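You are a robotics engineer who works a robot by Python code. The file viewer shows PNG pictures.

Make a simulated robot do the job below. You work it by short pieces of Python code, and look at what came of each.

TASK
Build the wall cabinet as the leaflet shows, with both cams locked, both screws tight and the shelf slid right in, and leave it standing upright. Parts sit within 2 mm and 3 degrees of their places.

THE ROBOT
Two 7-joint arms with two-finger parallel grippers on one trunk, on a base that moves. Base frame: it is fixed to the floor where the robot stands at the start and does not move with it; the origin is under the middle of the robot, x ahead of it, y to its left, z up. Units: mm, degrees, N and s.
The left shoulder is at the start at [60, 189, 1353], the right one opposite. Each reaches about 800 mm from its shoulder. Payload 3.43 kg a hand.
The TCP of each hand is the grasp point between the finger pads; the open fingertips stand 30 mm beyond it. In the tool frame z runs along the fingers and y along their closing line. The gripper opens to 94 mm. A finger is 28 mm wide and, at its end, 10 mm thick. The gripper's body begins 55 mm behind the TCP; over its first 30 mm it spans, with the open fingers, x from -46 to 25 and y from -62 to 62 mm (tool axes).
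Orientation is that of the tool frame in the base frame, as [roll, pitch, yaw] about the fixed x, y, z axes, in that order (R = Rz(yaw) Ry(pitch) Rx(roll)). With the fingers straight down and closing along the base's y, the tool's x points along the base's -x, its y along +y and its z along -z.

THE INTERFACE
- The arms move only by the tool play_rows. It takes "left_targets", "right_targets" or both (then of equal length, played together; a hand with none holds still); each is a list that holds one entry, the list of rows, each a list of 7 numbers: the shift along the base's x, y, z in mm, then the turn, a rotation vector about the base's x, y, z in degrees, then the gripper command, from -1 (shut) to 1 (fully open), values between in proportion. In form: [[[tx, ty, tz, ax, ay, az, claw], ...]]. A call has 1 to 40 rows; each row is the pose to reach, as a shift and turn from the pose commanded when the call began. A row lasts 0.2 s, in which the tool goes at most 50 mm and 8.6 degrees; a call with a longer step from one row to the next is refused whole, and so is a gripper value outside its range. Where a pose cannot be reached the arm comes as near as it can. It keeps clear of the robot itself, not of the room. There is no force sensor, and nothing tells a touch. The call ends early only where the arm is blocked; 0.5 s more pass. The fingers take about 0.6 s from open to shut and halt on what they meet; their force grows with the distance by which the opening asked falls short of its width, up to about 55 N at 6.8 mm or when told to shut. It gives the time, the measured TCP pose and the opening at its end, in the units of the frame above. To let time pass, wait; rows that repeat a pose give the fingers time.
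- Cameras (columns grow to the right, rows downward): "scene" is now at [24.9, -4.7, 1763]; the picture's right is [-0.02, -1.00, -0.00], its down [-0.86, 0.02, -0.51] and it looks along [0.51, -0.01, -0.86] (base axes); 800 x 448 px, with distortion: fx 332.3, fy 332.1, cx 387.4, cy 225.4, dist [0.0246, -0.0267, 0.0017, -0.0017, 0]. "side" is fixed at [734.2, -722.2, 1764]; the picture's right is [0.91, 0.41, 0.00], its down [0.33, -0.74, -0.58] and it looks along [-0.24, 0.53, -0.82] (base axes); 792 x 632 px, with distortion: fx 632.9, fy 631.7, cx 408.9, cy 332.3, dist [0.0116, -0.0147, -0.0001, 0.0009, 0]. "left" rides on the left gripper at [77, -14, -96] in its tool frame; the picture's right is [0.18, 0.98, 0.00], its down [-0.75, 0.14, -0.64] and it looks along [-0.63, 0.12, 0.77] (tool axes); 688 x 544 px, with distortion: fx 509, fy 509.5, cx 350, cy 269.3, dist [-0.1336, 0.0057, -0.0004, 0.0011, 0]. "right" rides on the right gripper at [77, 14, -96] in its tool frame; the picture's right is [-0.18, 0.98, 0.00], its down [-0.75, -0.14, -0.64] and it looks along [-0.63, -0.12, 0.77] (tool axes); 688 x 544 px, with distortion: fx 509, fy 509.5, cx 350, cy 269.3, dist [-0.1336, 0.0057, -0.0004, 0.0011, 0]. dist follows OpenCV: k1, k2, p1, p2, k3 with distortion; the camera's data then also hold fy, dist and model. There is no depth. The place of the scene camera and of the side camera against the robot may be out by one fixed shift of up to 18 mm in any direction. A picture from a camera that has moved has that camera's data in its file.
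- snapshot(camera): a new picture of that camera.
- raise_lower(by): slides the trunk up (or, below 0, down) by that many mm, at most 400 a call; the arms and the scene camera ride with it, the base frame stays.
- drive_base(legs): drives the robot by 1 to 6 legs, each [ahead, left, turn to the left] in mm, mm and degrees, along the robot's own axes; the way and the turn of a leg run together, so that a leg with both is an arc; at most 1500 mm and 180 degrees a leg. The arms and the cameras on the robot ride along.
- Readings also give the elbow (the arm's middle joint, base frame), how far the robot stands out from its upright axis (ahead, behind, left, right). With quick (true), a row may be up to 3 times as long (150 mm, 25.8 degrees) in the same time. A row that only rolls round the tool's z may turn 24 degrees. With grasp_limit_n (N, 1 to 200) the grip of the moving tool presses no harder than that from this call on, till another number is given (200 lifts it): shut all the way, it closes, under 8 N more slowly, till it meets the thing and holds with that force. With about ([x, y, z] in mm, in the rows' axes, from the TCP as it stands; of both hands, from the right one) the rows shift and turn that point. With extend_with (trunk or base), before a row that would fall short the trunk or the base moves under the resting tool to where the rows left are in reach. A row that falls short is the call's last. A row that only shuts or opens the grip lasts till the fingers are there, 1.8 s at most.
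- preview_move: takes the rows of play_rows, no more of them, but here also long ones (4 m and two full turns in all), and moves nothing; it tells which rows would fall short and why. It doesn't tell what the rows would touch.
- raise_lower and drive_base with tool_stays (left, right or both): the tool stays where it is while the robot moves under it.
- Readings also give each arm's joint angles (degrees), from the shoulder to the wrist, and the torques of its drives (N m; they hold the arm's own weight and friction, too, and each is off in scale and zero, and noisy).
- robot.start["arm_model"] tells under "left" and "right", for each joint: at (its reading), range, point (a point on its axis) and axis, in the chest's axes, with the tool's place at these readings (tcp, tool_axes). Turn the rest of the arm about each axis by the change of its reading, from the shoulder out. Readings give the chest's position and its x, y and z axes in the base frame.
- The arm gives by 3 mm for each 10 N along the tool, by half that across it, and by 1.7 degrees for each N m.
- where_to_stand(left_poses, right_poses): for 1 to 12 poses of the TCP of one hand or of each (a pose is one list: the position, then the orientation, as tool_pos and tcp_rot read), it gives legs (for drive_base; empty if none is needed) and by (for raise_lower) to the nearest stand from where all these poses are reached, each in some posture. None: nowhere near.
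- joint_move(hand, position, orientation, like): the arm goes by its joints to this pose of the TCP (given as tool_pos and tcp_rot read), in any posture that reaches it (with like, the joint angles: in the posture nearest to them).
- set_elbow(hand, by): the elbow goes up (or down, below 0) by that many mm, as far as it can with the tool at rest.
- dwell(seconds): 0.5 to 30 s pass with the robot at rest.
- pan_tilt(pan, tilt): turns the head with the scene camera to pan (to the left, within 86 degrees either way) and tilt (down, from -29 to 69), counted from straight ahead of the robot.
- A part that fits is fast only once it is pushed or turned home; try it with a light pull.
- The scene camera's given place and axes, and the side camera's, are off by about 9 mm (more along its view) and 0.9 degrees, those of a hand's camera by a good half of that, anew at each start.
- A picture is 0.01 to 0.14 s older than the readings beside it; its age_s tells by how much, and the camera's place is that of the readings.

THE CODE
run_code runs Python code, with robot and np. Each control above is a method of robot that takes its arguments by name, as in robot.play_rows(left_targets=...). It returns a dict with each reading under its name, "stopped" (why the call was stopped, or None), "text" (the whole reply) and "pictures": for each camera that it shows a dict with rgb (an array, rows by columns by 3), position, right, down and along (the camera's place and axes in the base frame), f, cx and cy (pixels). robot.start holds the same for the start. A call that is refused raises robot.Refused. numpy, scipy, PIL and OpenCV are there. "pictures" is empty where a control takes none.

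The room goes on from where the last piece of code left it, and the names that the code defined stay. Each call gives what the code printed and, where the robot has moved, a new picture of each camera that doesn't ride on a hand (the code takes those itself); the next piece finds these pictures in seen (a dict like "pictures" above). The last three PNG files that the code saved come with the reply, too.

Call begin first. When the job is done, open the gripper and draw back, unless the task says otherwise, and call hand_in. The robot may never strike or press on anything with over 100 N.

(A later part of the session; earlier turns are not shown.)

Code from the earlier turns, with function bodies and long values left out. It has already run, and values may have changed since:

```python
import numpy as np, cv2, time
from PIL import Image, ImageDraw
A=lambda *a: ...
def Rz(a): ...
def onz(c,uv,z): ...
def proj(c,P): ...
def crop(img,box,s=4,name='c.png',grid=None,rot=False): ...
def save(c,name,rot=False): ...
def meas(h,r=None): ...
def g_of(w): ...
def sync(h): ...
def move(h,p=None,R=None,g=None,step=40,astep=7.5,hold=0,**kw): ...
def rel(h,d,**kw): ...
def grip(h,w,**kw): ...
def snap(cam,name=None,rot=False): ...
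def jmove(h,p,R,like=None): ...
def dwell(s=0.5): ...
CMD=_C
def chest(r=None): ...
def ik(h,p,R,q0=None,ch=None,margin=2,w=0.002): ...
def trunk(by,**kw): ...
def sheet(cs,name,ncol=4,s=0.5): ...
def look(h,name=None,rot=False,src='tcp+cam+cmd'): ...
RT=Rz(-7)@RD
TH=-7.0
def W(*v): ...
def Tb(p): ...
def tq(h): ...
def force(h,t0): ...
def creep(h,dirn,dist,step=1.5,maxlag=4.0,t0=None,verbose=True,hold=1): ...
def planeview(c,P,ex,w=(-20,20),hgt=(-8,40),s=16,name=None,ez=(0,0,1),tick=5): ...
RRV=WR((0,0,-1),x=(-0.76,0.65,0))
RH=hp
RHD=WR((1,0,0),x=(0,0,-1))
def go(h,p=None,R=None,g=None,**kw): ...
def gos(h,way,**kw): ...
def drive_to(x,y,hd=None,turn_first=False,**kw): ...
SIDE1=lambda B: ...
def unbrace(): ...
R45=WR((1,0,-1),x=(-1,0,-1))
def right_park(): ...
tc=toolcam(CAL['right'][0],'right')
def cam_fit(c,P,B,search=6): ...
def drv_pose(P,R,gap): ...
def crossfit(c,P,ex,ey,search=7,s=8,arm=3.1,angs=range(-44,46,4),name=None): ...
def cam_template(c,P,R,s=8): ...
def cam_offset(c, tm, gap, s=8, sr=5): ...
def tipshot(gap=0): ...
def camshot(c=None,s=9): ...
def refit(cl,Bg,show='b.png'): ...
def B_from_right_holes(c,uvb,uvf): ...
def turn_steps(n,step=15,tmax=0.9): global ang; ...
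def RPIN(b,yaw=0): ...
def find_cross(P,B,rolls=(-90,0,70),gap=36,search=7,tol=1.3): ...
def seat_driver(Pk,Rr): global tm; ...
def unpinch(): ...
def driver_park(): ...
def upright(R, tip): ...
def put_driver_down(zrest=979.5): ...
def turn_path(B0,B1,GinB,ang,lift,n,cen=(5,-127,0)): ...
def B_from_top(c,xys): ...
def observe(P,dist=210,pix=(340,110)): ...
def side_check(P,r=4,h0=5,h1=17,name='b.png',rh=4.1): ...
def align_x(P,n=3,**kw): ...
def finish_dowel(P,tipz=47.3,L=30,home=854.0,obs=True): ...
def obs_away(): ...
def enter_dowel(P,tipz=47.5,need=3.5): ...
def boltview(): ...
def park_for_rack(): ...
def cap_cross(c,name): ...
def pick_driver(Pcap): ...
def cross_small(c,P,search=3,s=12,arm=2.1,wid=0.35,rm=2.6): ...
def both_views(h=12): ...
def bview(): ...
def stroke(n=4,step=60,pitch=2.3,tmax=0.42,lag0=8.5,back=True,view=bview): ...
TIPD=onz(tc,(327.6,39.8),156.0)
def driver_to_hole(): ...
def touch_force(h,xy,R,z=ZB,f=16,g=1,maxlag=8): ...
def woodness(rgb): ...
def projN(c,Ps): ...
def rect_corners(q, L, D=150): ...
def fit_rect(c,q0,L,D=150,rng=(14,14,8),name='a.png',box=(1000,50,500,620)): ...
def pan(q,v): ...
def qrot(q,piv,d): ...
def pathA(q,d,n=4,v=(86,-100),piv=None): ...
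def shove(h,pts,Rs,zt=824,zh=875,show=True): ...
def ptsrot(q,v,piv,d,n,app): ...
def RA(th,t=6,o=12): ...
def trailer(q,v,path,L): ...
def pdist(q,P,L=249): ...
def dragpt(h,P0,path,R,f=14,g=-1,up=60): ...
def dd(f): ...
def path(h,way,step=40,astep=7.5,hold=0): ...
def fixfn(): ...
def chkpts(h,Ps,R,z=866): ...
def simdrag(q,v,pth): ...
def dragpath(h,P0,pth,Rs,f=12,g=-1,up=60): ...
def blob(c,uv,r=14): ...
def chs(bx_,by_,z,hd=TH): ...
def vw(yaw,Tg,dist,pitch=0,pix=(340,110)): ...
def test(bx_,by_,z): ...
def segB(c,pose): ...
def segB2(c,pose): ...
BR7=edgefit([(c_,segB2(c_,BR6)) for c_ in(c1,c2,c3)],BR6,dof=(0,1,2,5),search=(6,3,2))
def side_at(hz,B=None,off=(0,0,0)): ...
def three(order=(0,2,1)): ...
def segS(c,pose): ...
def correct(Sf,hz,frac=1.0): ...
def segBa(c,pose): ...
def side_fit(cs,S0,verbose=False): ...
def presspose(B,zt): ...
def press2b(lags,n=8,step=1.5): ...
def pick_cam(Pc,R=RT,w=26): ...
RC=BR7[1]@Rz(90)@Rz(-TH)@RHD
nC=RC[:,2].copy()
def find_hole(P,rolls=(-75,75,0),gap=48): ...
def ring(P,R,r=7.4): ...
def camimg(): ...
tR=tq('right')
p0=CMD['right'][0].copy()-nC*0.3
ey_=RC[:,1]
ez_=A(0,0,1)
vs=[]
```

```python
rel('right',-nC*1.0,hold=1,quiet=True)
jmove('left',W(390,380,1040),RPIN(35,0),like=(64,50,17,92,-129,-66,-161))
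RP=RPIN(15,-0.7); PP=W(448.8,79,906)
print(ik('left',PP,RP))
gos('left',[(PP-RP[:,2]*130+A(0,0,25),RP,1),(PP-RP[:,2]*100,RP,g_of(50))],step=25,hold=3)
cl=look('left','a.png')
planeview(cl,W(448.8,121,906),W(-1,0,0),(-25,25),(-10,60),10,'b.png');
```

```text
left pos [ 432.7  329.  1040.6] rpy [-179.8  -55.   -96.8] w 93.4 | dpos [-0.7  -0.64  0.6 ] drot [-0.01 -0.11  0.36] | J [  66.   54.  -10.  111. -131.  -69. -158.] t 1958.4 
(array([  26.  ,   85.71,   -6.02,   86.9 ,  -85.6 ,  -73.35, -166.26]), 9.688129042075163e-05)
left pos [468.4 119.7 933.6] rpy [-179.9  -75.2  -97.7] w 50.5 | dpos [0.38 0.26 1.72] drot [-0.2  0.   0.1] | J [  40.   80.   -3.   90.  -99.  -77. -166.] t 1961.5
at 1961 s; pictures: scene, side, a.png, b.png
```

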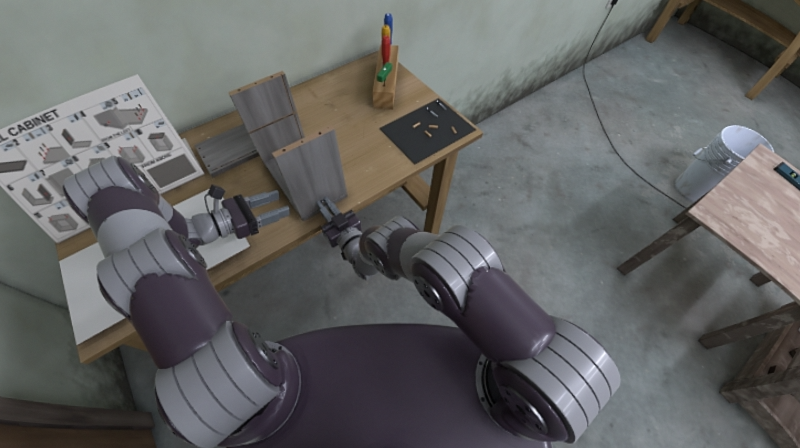

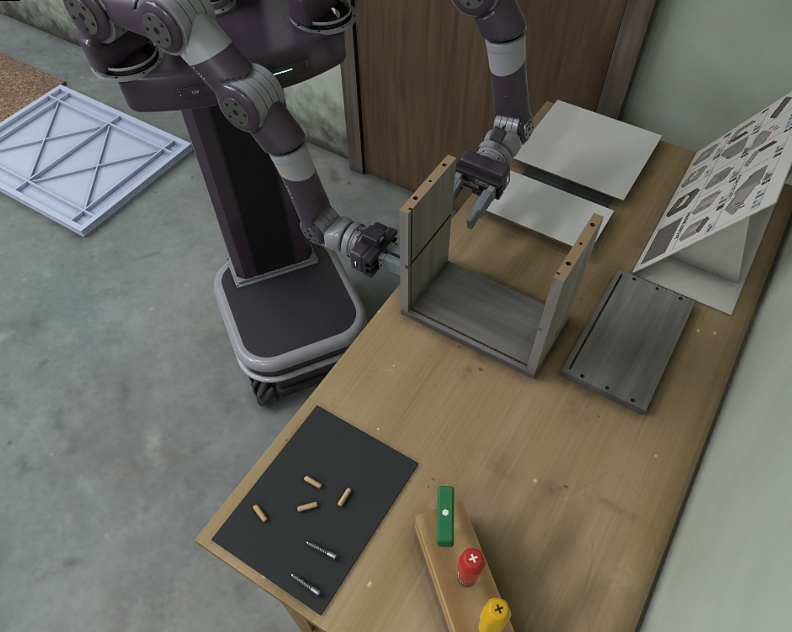

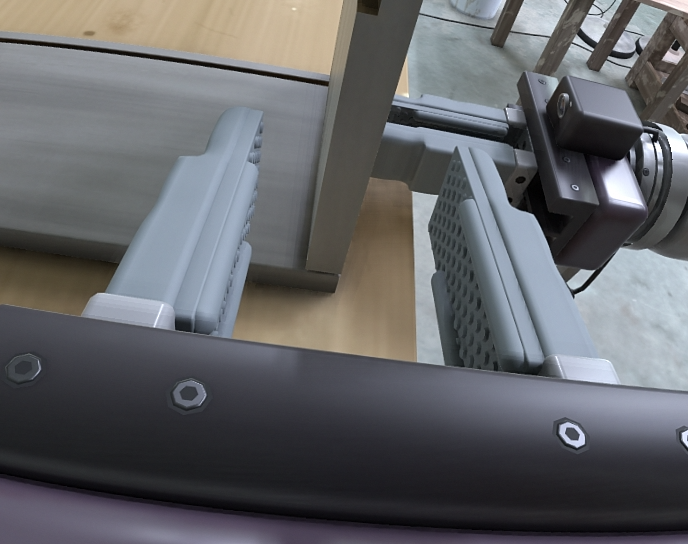

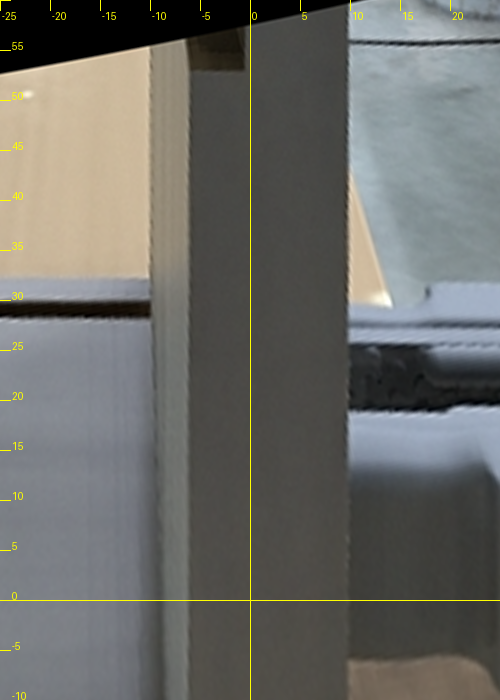

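```python
PP=W(446.5,79,906); d_=cl['pose'][0]-CMD['left'][0]; print(d_)
go('left',PP-RP[:,2]*50-d_,RP,step=15,hold=2,quiet=True)
cl=look('left','a.png')
go('left',PP-d_,RP,step=12,hold=3,quiet=True); tL=tq('left')
grip('left',24,quiet=True); move('left',g=-1,hold=4); print('right F',force('right',tR).round(1),'left F',force('left',tL).round(1))
cl=look('left','b.png')
```

```text
[-0.46  0.03  0.91]
left pos [452.5  22.8 906.4] rpy [179.9 -75.2 -97.4] w 20.2 | dpos [-0.75 -1.17  1.31] drot [-0.19  0.05  0.2 ] | J [  26.   84.   -2.   85.  -86.  -74. -167.] t 1966.6 
right F [-2.7  2.4  1.1] left F [ 1.7 -0.4  2.7]
at 1967 s; pictures: scene, side, a.png, b.png
```

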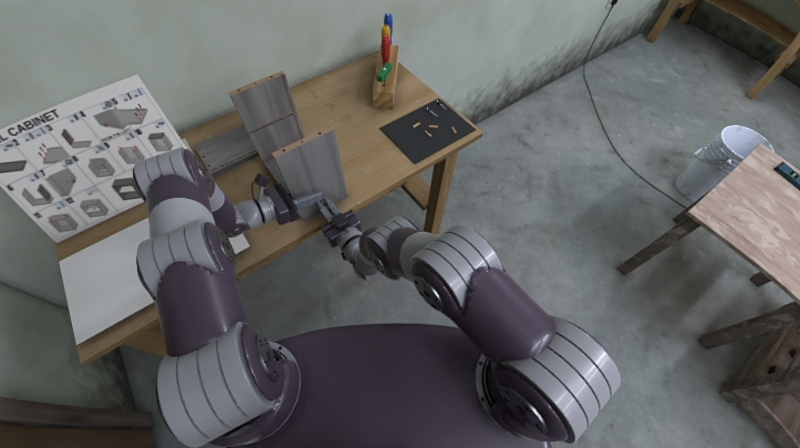

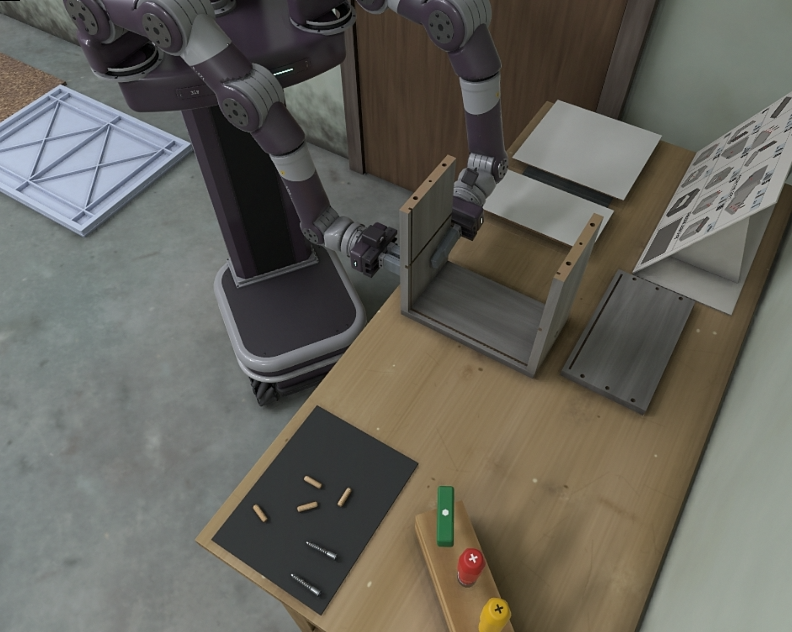

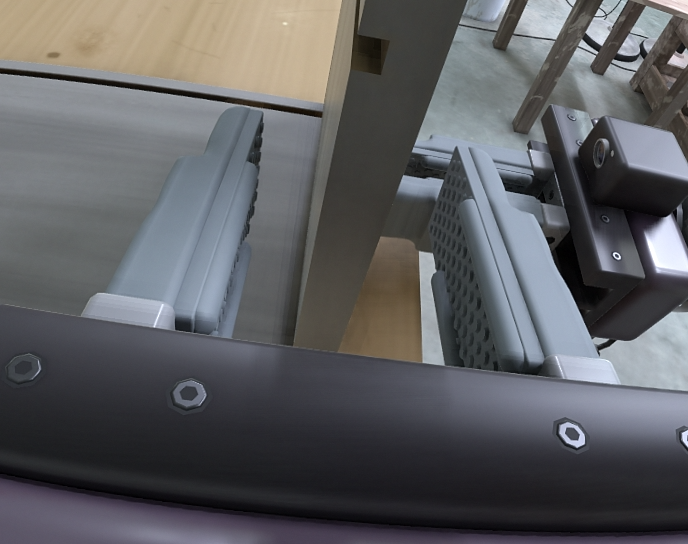

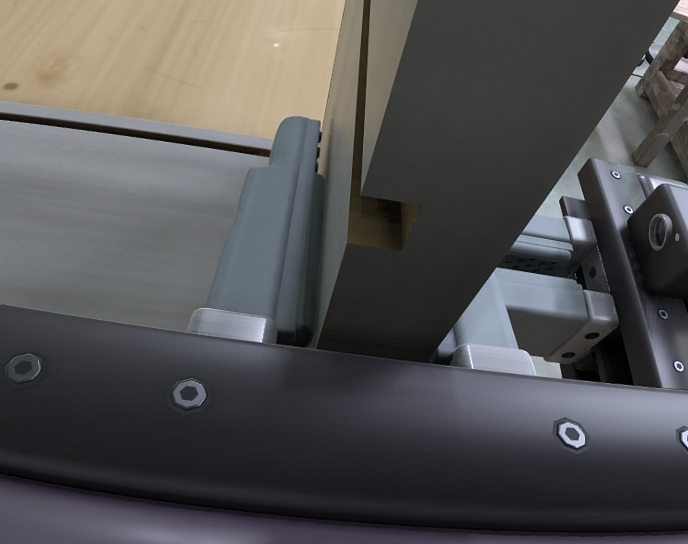

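```python
planeview(cl,W(447,121,960),W(-1,0,0),(-12,12),(-10,15),25,'b.png');
vs=[camimg()]
for i in range(5):
    rel('right',nC*1.5,hold=2,quiet=True); F=force('right',tR); print(Tb(meas('right')[0]).round(1),F.round(1),Tb(meas('left')[0]).round(1)); vs.append(camimg())
    if F@nC<-12: break
sheet(vs,'a.png',3,1.0)
```

```text
[409.4  52.8 861.3] [-8.9  3.1  3.9] [446.3  77.8 906.4]
[408.7  50.7 860.7] [-8.3  1.9  2.8] [448.4  79.  906.5]
[410.5  51.4 861. ] [-12.    2.2   4.6] [448.5  78.5 905.8]
at 1970 s; pictures: scene, side, b.png, a.png
```

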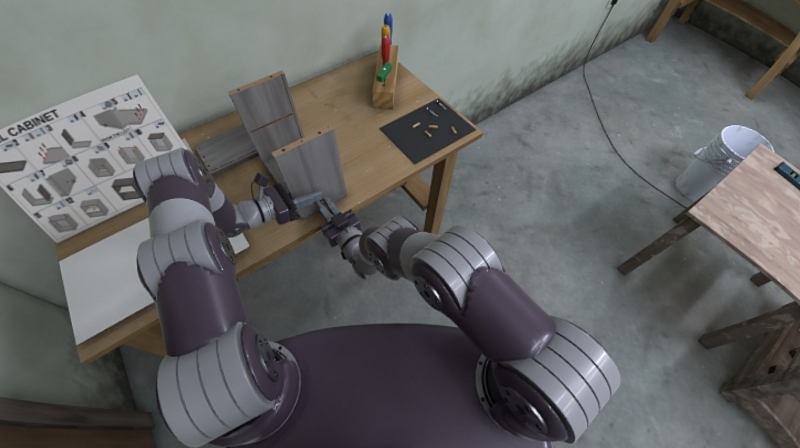

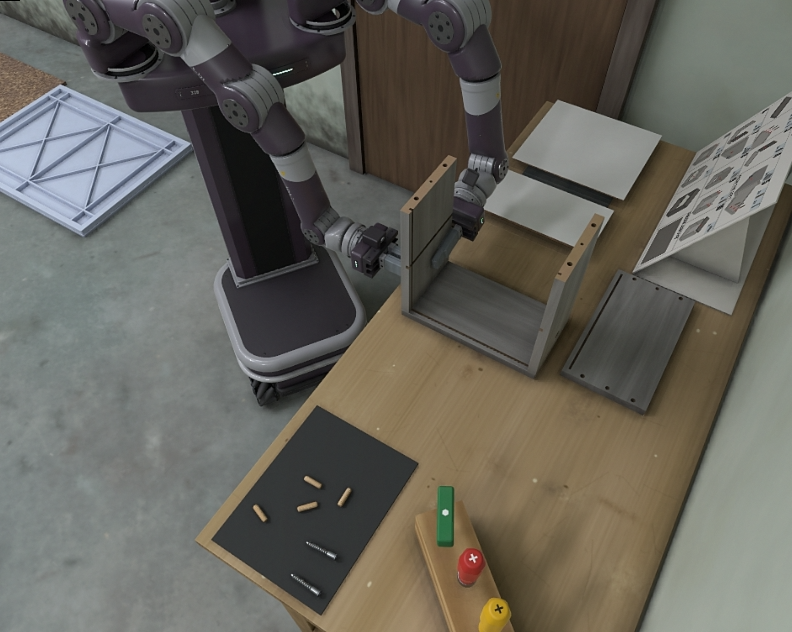

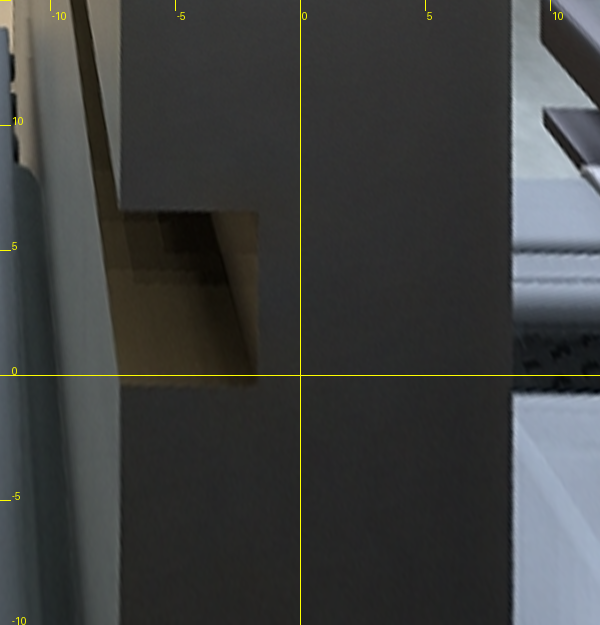

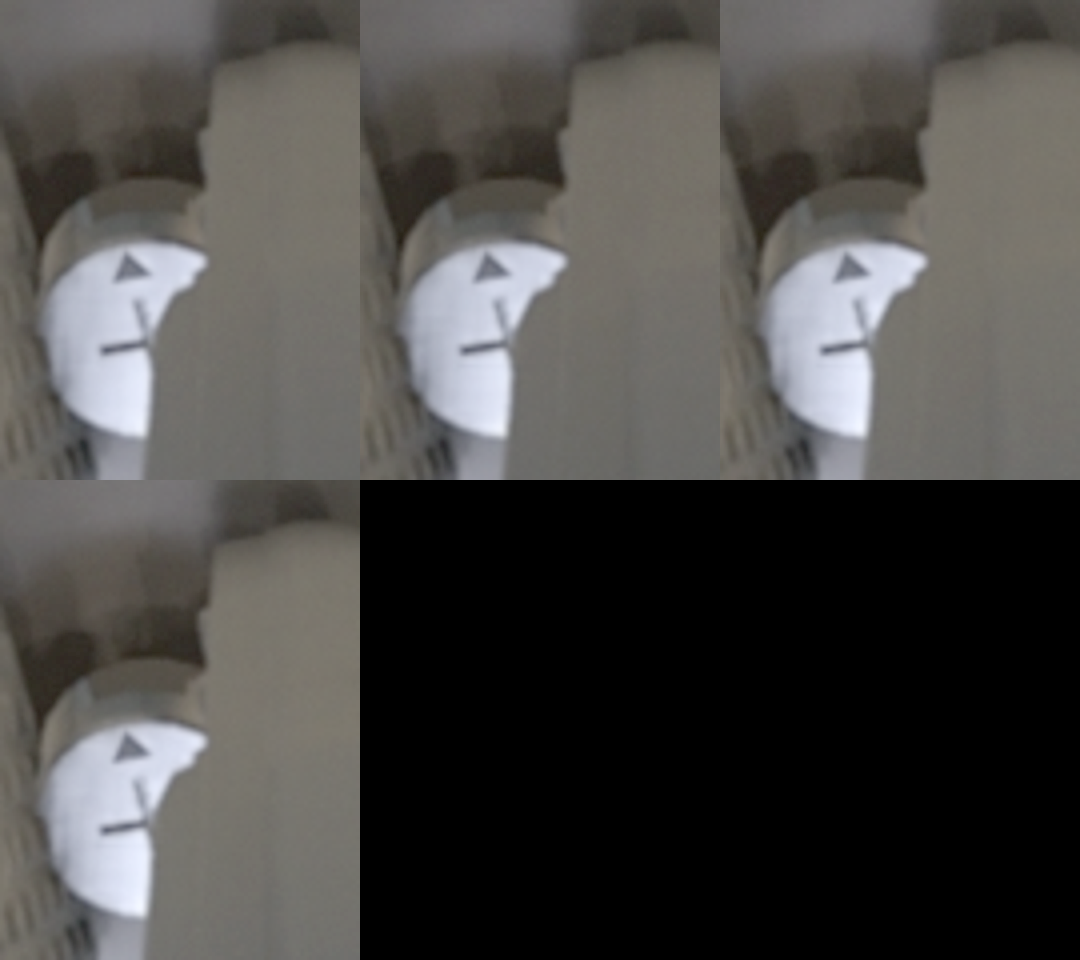

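```python
rel('right',-nC*4.2,hold=2,quiet=True); print(force('right',tR).round(1)); vs=[camimg()]
grip('right',22); vs.append(camimg())
rel('right',-nC*14,step=5,hold=2,quiet=True); vs.append(camimg()); sheet(vs,'a.png',3,1.0)
c=look('right'); f=crossfit(c,W(430.5,51.5,861.5),BR7[1][:,0],(0,0,1),5,angs=range(-44,46,1)); print(Tb(f['P']),f['ang'],f['score'])
```

```text
[-3.   0.8  1.9]
right pos [412.3   1.1 858.9] rpy [-120.2   89.8 -127.5] w 22.1 | dpos [ 0.6  -0.48 -2.5 ] drot [-0.16  0.12  0.36] | J [-39.  85.  37.  43.   4. -74.  -1.] t 1972.5 
[430.51  52.25 861.12] 0 0.8629285097122192
at 1974 s; pictures: scene, side, a.png
```

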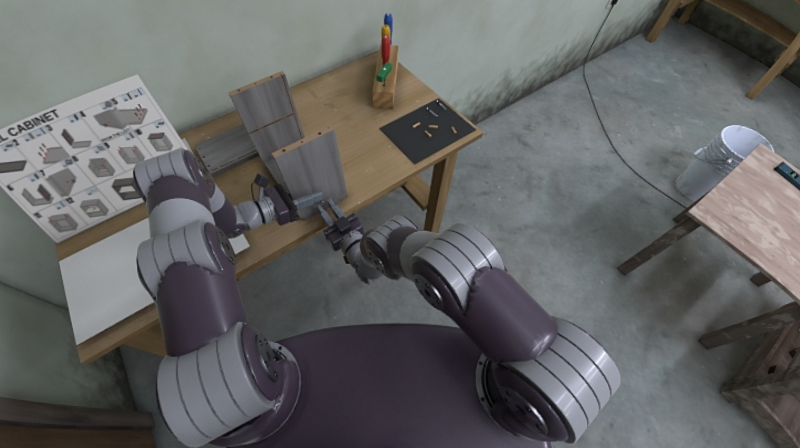

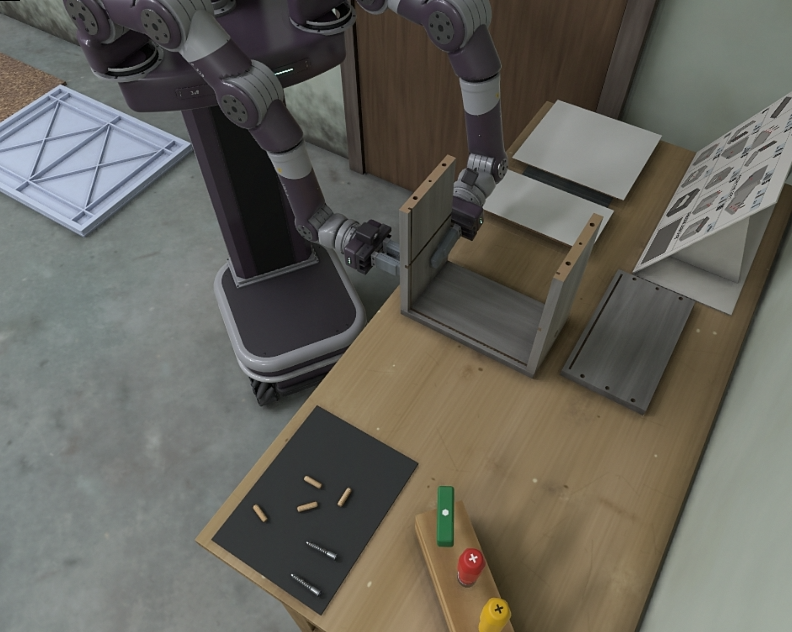

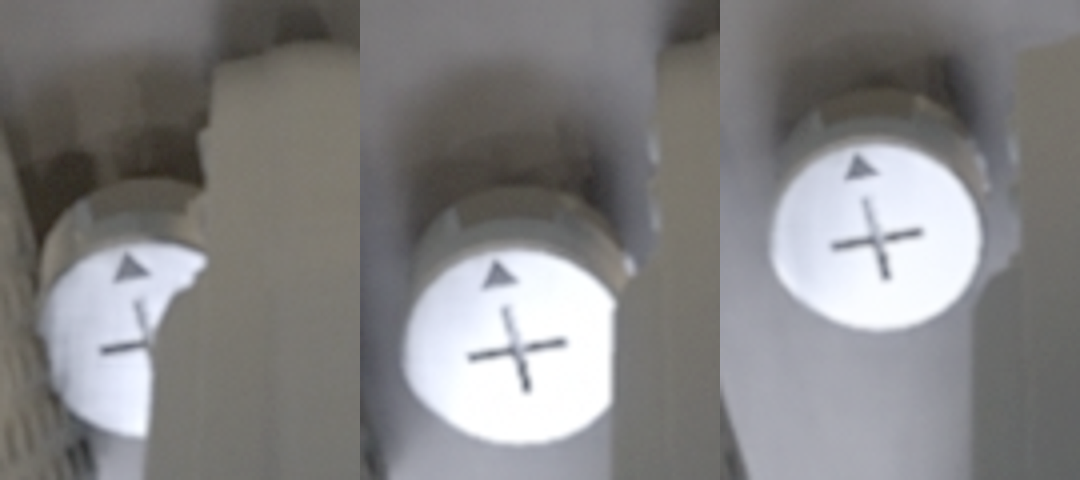

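```python
rel('right',-nC*4,quiet=True); move('right',g=-1,hold=4); tR=tq('right')
for i in range(18):
    rel('right',nC*1.5,hold=1,quiet=True); F=force('right',tR); print(Tb(meas('right')[0]).round(1),F.round(1),Tb(meas('left')[0]).round(1))
    if F@nC<-16: break
rel('right',-nC*28,step=6,hold=2,quiet=True); grip('right',40); c=look('right'); crop(c,(270,60,390,180),5,'a.png');
```

```text
right pos [394.8   4.2 862.3] rpy [-147.    89.9 -154.5] w 0.1 | dpos [0.94 0.22 0.9 ] drot [-0.04  0.09  0.16] | J [-39.  82.  40.  46.   4. -78.  -1.] t 1976.4 
[392.4  51.6 859.2] [ 0.6 -0.4 -0.8] [447.7  77.7 905.3]
[393.5  51.9 860.7] [-1.4  0.3  1.1] [447.7  77.6 905.4]
[395.1  51.  862.1] [-0.6 -0.   0.5] [447.6  77.6 905.3]
[396.7  52.3 862.1] [ 0.4 -0.4 -0.7] [447.7  77.6 905.3]
[398.8  51.8 861. ] [-2.6 -0.1  1.3] [447.7  77.6 905.3]
[400.8  51.9 861. ] [-2.1 -0.1  1.2] [447.7  77.6 905.2]
[400.3  53.4 860.2] [-3.7 -0.1  1.3] [447.8  77.6 905.3]
[402.9  52.4 861.2] [-4.4  1.4  2.5] [447.9  77.5 905.3]
[404.5  51.9 859.8] [-3.3  0.1  1.2] [447.8  77.6 905.2]
[406.2  52.7 862.5] [-4.2 -0.1  0.7] [447.9  77.8 905.2]
[407.4  51.9 862.3] [-4.4  0.9  1.3] [447.9  77.6 905.2]
[407.7  51.7 861.9] [-7.3  1.7  2.9] [447.2  79.3 905.6]
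[408.1  52.1 861.8] [-7.2  0.2  0.7] [448.2  79.3 904.2]
[408.8  52.  860.9] [-12.7   2.1   3.5] [448.6  79.4 904.1]
[409.8  52.6 860. ] [-13.2   1.4   3.1] [448.9  77.7 905.1]
[409.9  52.8 859.9] [-16.8   1.7   4.9] [450.1  78.5 904. ]
right pos [390.5   5.  861. ] rpy [-59.3  89.6 -66.8] w 39.9 | dpos [ 0.61  0.49 -0.4 ] drot [-0.37 -0.16  0.16] | J [-39.  82.  41.  46.   5. -79.  -1.] t 1990.0
at 1990 s; pictures: scene, side, a.png
```

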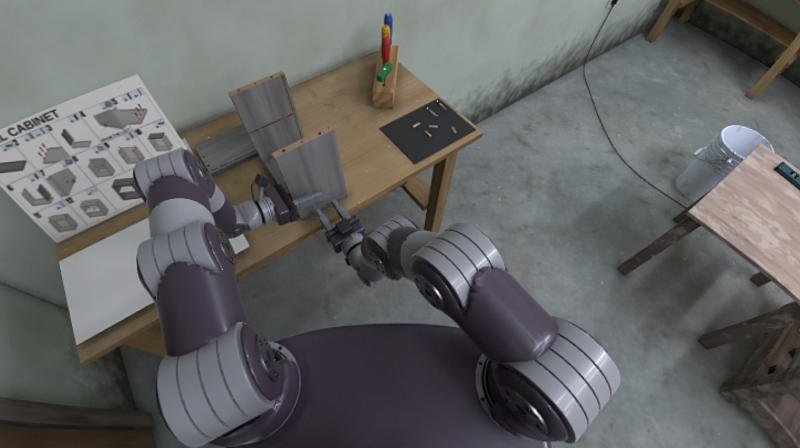

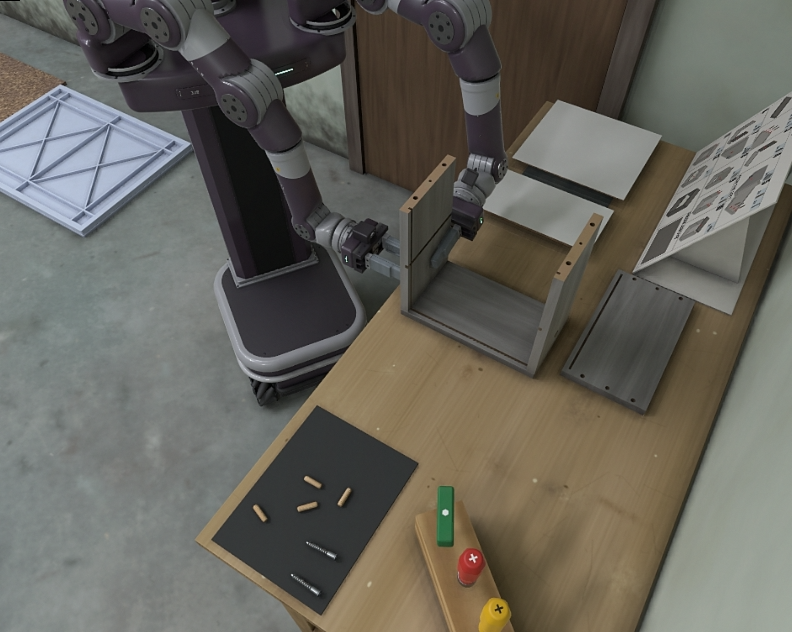

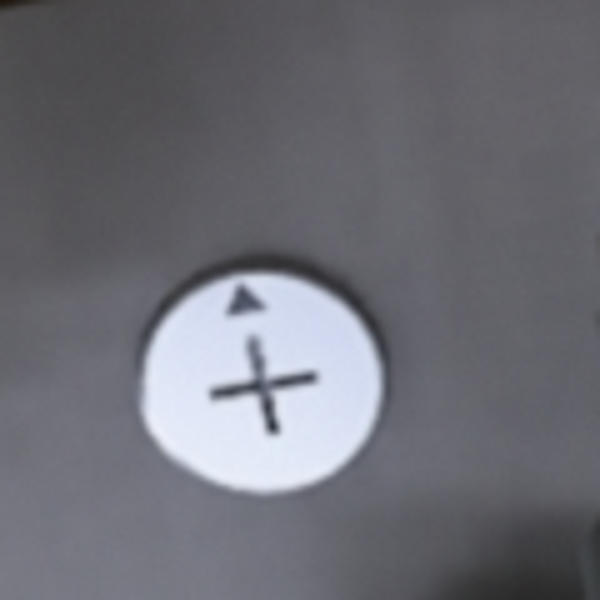

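```python
v0=np.array(crop(c,(290,100,350,170),8,None)); p0=CMD['right'][0].copy()
move('right',g=-1,hold=4,quiet=True); rel('right',nC*16,step=5,hold=2,quiet=True)
for i in range(14):
    rel('right',nC*2,hold=1,quiet=True); F=force('right',tR); a_,b_=Tb(meas('right')[0]),Tb(meas('left')[0]); print(a_.round(1),F.round(1),round(a_[0]-b_[0],1),round((CMD['right'][0]-meas('right')[0])@nC,1))
    if F@nC<-30 or (CMD['right'][0]-meas('right')[0])@nC>11: break
move('right',p0,step=6,hold=2,quiet=True); grip('right',40); c=look('right'); sheet([v0,np.array(crop(c,(290,100,350,170),8,None))],'a.png',2,1.0)
```

```text
[406.1  51.5 860.1] [-3.2  0.4  1.4] -39.9 -1.6
[407.4  51.4 861.2] [-2.4  0.6  0.5] -38.6 -0.9
[407.7  51.5 861.4] [-3.5 -0.  -0.6] -38.6 0.8
[408.9  52.5 861.8] [-10.4   2.    2.1] -39.1 1.5
[409.7  50.8 860.4] [-13.1   1.5   2.3] -39.1 2.8
[411.   51.8 860.2] [-17.3   1.6   4.1] -39.8 3.5
[411.4  52.2 861.2] [-18.4   3.6   4.2] -39.5 5.0
[413.5  52.  861. ] [-23.7   3.1   7. ] -39.4 4.9
[415.4  52.3 860.5] [-22.8   3.    6.6] -38.0 5.0
[415.8  52.3 860.4] [-29.5   4.5  10.3] -37.9 6.6
[415.5  51.9 859.2] [-31.9   4.6  11.4] -39.3 9.0
right pos [390.9   3.8 860.7] rpy [-86.9  89.6 -94.3] w 39.9 | dpos [ 1.01 -0.71 -0.7 ] drot [-0.4   0.03  0.26] | J [-39.  81.  41.  46.   4. -78.  -1.] t 2003.3
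at 2003 s; pictures: scene, side, a.png
```

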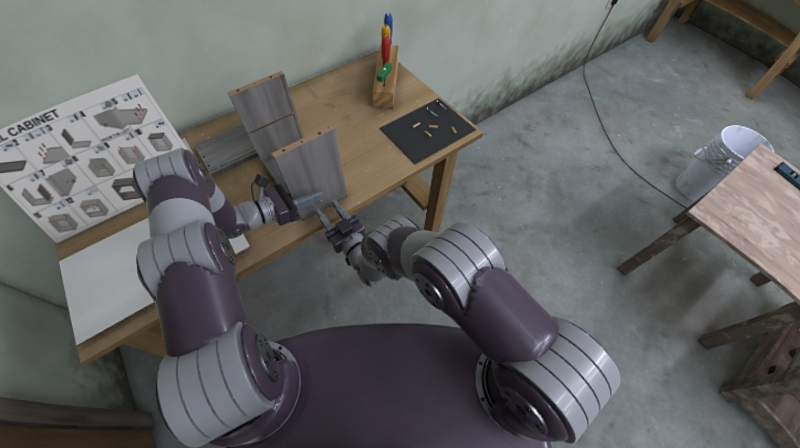

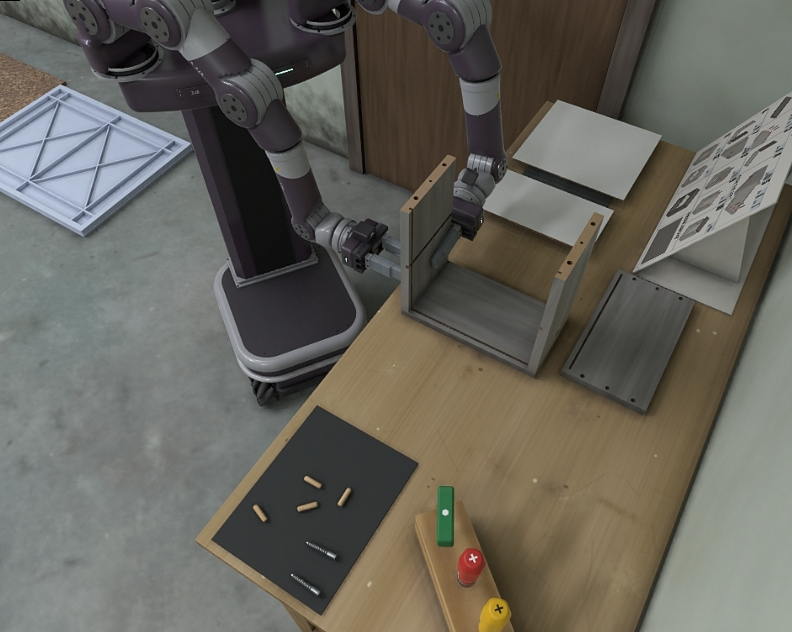

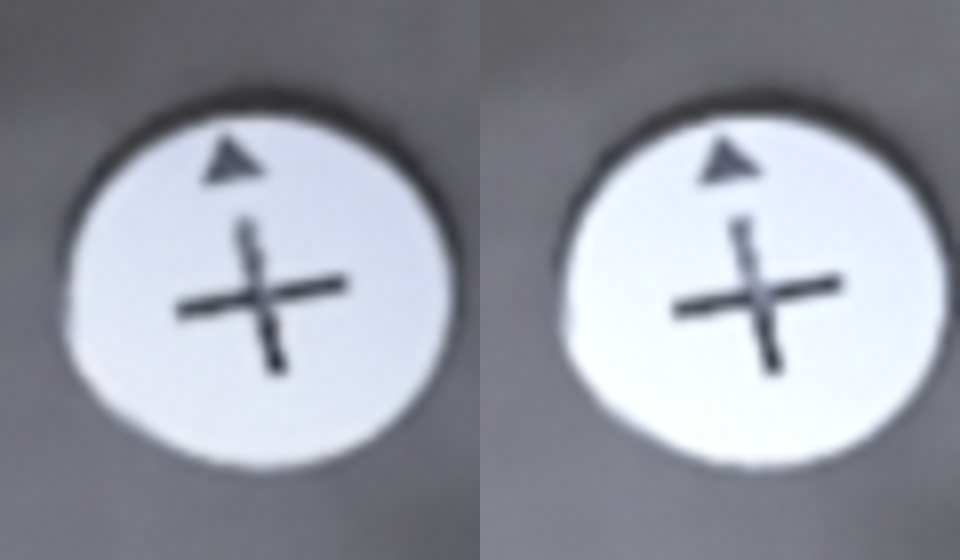

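```python
go('right',W(340,45,875),RC,step=15,quiet=True)
unpinch()
right_park()
trunk(1372-chest()[0][2]); dwell(0.8); sync('left'); sync('right')
print(Tb(CMD['left'][0]),Tb(CMD['right'][0]))
drive_to(-122,221,TH,turn_first=True)
park_for_rack()
drive_to(265,-110,TH)
go('right',A(RH[0],RH[1],1130),RRV,g=g_of(50),quiet=True)
go('right',A(RH[0],RH[1],1075),RRV,g=g_of(50),hold=3)
c=look('right','a.png'); Pcap,ar=cap_cross(c,None); print(Tb(Pcap),ar)
```

```text
left pos [ 329.2  293.1 1050.3] rpy [-180.     0.   137.9] w 93.8 | dpos [1.14 0.9  0.3 ] drot [-0.   0.  -0.1] | J [ 33.  12.  11. 137.  -0.  20. -33.] t 2011.7 
right pos [ 104.  -215.3  998.3] rpy [179.9   0.1 137.7] w 93.7 | dpos [-0.66 -0.95 -1.7 ] drot [ 0.01 -0.14 -0.3 ] | J [  2.  34.  13. 106.   0.  27.  -2.] t 2016.0 
chest [-93.0, 230.0, 1370.2] None []
[ 289.97  328.18 1209.9 ] [ 130.72 -200.56 1159.9 ]
base [-98.3, 231.0, -6.9] chest [-95.3, 235.6, 1370.5] None []
base(table) (array([-125.72,  217.3 ]), -6.9) L [ 150.15  547.08 1209.  ] R [ 320.48   20.61 1158.7 ]
base [250.5, -137.6, -7.2] chest [253.0, -139.4, 1371.5] None []
base(table) (array([ 265.4 , -106.05]), -7.2) L [ 594.19  250.58 1159.6 ] R [ 705.5 -318.7 1130.7]
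right pos [ 714.6 -494.3 1074.3] rpy [179.9   0.  132.6] w 50.1 | dpos [-0.26 -0.73 -0.7 ] drot [ 0.07 -0.07  0.14] | J [14. 54. 11. 84.  0. 30. 26.] t 2034.4 
[ 773.3 -410.2 1015. ] 44.375
at 2034 s; pictures: scene, side, a.png
```

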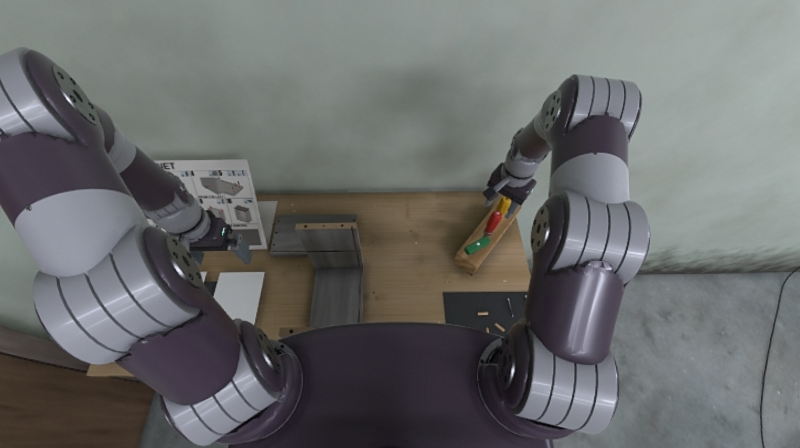

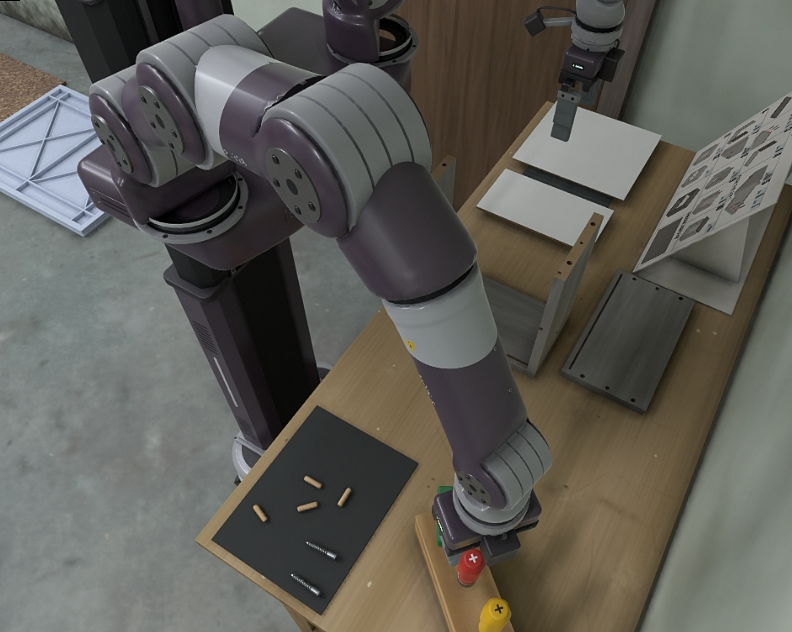

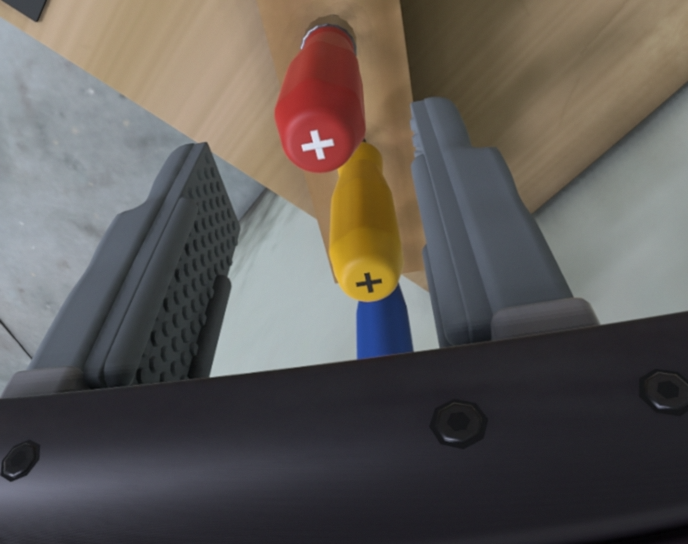

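```python
c=pick_driver(Pcap); CMD['right'][2]=-1
crop(c,(300,8,360,78),12,'a.png',grid=10); print(proj(tc,TIPD))
```

```text
right pos [ 716.2 -501.4  980.8] rpy [178.8  -2.7 132.6] w 50.1 | dpos [-0.77 -1.7  -1.25] drot [-0.12 -0.07  0.11] | J [15. 71. 11. 71.  5. 29. 21.] t 2037.7 
right pos [ 715.9 -499.3  981. ] rpy [179.   -2.7 132.4] w 26.9 | dpos [-1.07  0.4  -1.05] drot [-0.26  0.08 -0.08] | J [15. 70. 11. 71.  4. 29. 22.] t 2038.5 
right pos [ 714.9 -493.6 1148.8] rpy [-180.     0.2  132.5] w 26.9 | dpos [ 0.04 -0.03 -1.2 ] drot [-0.15 -0.14  0.04] | J [14. 44. 10. 88. -0. 37. 27.] t 2042.0 
[327.6  39.8]
at 2042 s; pictures: scene, side, a.png
```

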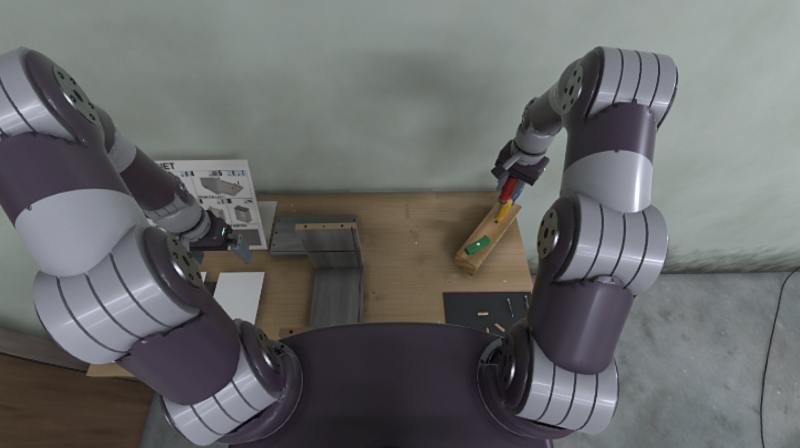

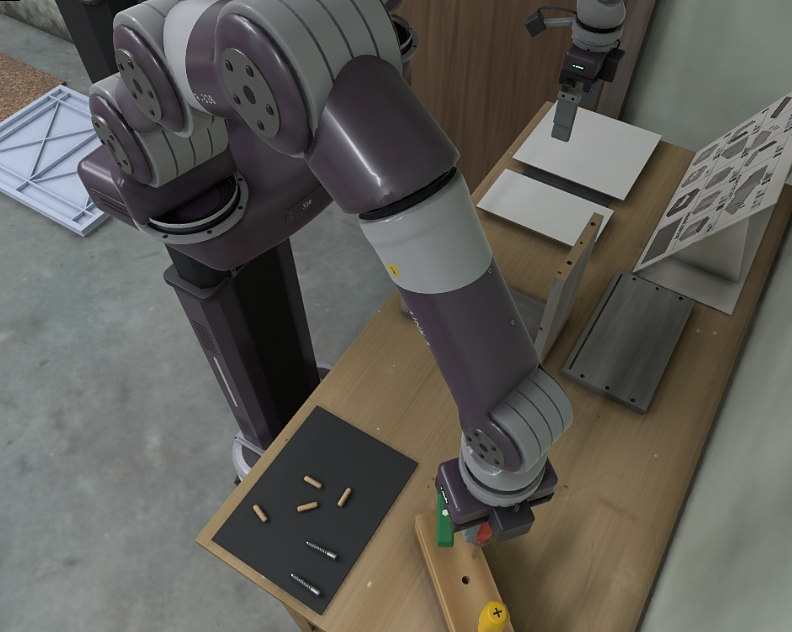

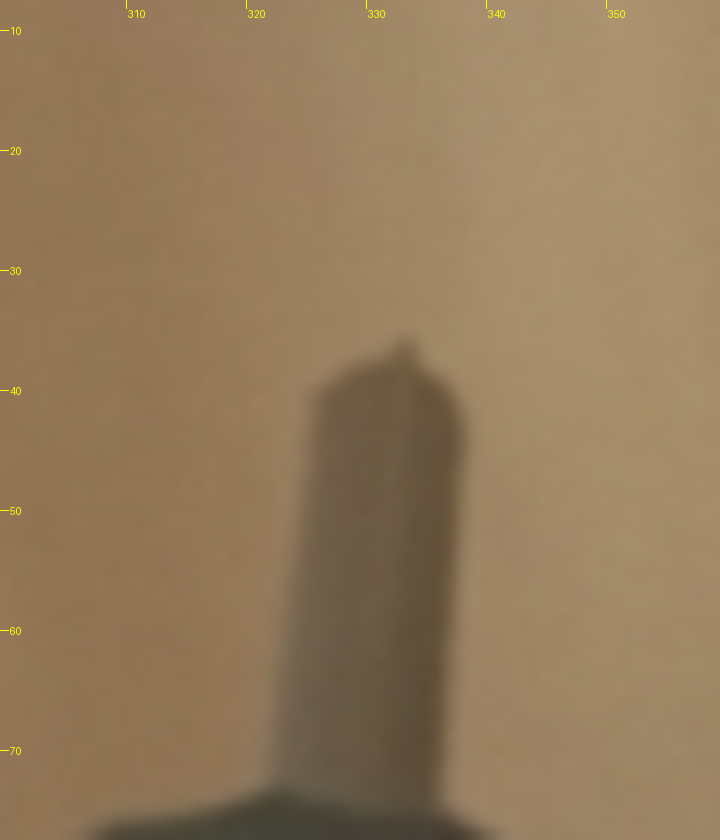

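```python
go('right',W(700,-330,1150),RT,quiet=True)
go('right',W(600,-310,1100),RT,hold=3,quiet=True)
def avgshot(h,n=8):
    c=look(h); acc=c['rgb'].astype(float)
    for i in range(n-1): acc+=snap(h)['rgb']
    c['rgb']=(acc/n).round().astype(np.uint8); return c
c=avgshot('right')
sub=c['rgb'][25:60,315:350].astype(float); lo,hi=np.percentile(sub,[0.5,99.5]); sub=np.clip((sub-lo)/(hi-lo),0,1)**0.8*255
Image.fromarray(sub.astype(np.uint8)).resize((700,700),Image.BICUBIC).save('a.png')
save(c,'b.png')
```

```text
at 2045 s; pictures: scene, side, a.png, b.png
```

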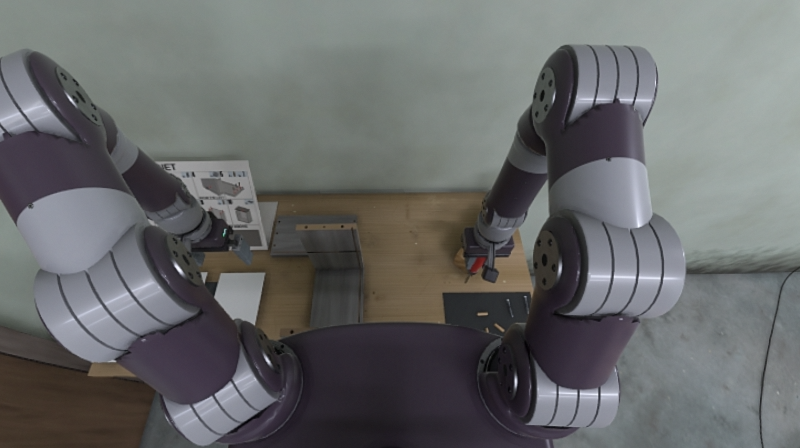

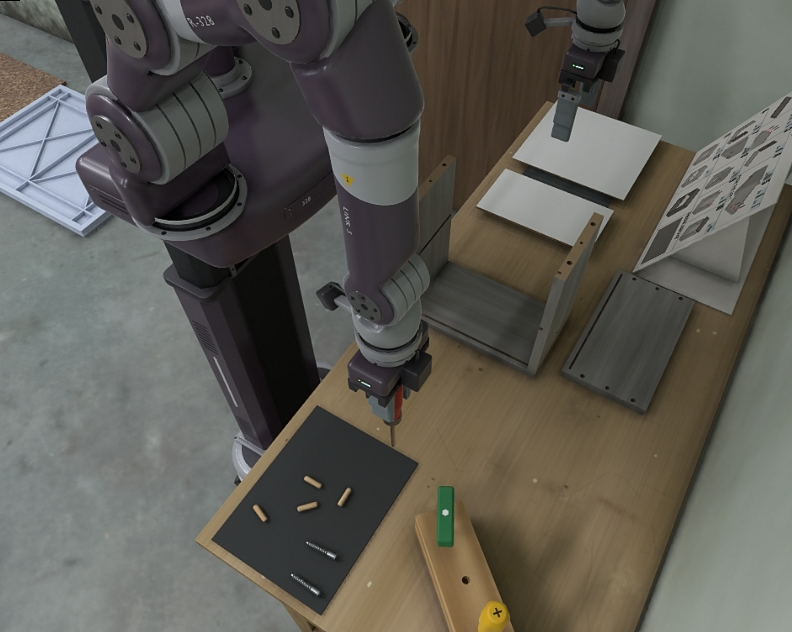

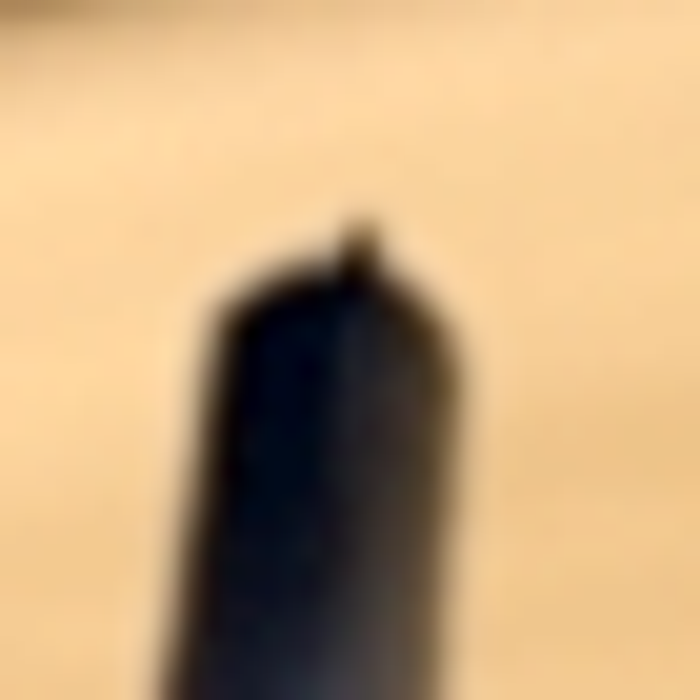

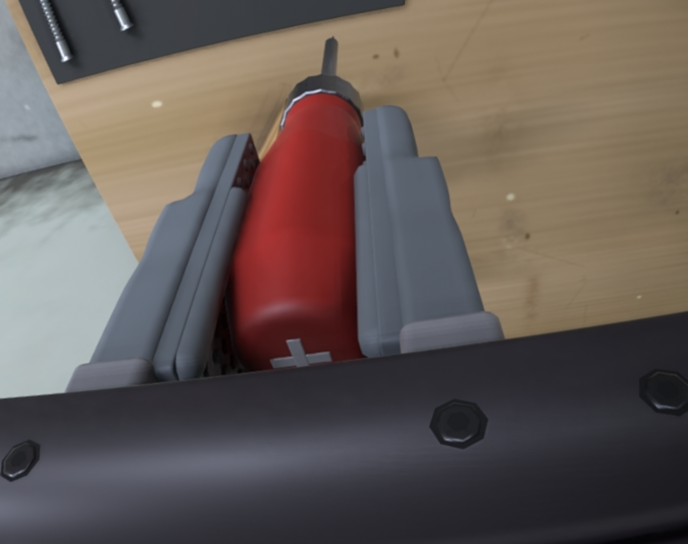

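```python
TIPD=onz(tc,(331.4,40.4),156.3); print(TIPD); BLADE=18.5
go('right',W(600,-330,1130),RT,quiet=True)
drive_to(-122,221,TH-35); CMD['right'][2]=-1
trunk(1282-chest()[0][2]); dwell(0.8); sync('left'); sync('right'); CMD['right'][2]=-1
gos('right',[(W(44,-150,1000),Rz(-35)@RT),(W(100,-170,920),Rz(-35)@R45),(W(170,-90,900),R45),(W(215,20,880),RHD)],step=30,hold=1)
jmove('left',W(390,380,1040),RPIN(35,0),like=(64,50,17,92,-129,-66,-161))
PP=W(447.5,79,906)
gos('left',[(PP-RP[:,2]*130+A(0,0,25),RP,1),(PP-RP[:,2]*100,RP,g_of(50))],step=25,hold=3)
cl=look('left','a.png')
planeview(cl,W(447.5,121,906),W(-1,0,0),(-25,25),(-10,60),10,'b.png');
```

```text
[ -1.74  -0.13 156.3 ]
base [-95.9, 236.4, -42.4] chest [-92.0, 231.0, 1375.7] None []
base(table) (array([-124.  ,  222.95]), -42.3) L [ 352.47  320.44 1159.2 ] R [  19.65 -156.77 1130.5 ]
chest [-92.6, 232.2, 1280.3] None []
right pos [216.9  -5.9 879.9] rpy [115.5  89.9 108.8] w 26.9 | dpos [ 1.07  0.45 -0.1 ] drot [0.09 0.03 0.3 ] | J [ -32.   87.   50.   61.   -4. -108.   -1.] t 2059.1 
left pos [ 434.1  330.6 1040.5] rpy [180.  -54.9 -97. ] w 93.8 | dpos [0.7  0.96 0.5 ] drot [ 0.1  -0.01  0.  ] | J [  66.   49.   24.   86. -130.  -67. -161.] t 2062.3 
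left pos [466.9 120.5 932.4] rpy [179.1 -75.1 -97. ] w 49.7 | dpos [0.17 0.9  0.52] drot [-0.07  0.24 -0.17] | J [  40.   85.   17.   62. -100.  -77. -163.] t 2065.0
at 2065 s; pictures: scene, side, a.png, b.png
```

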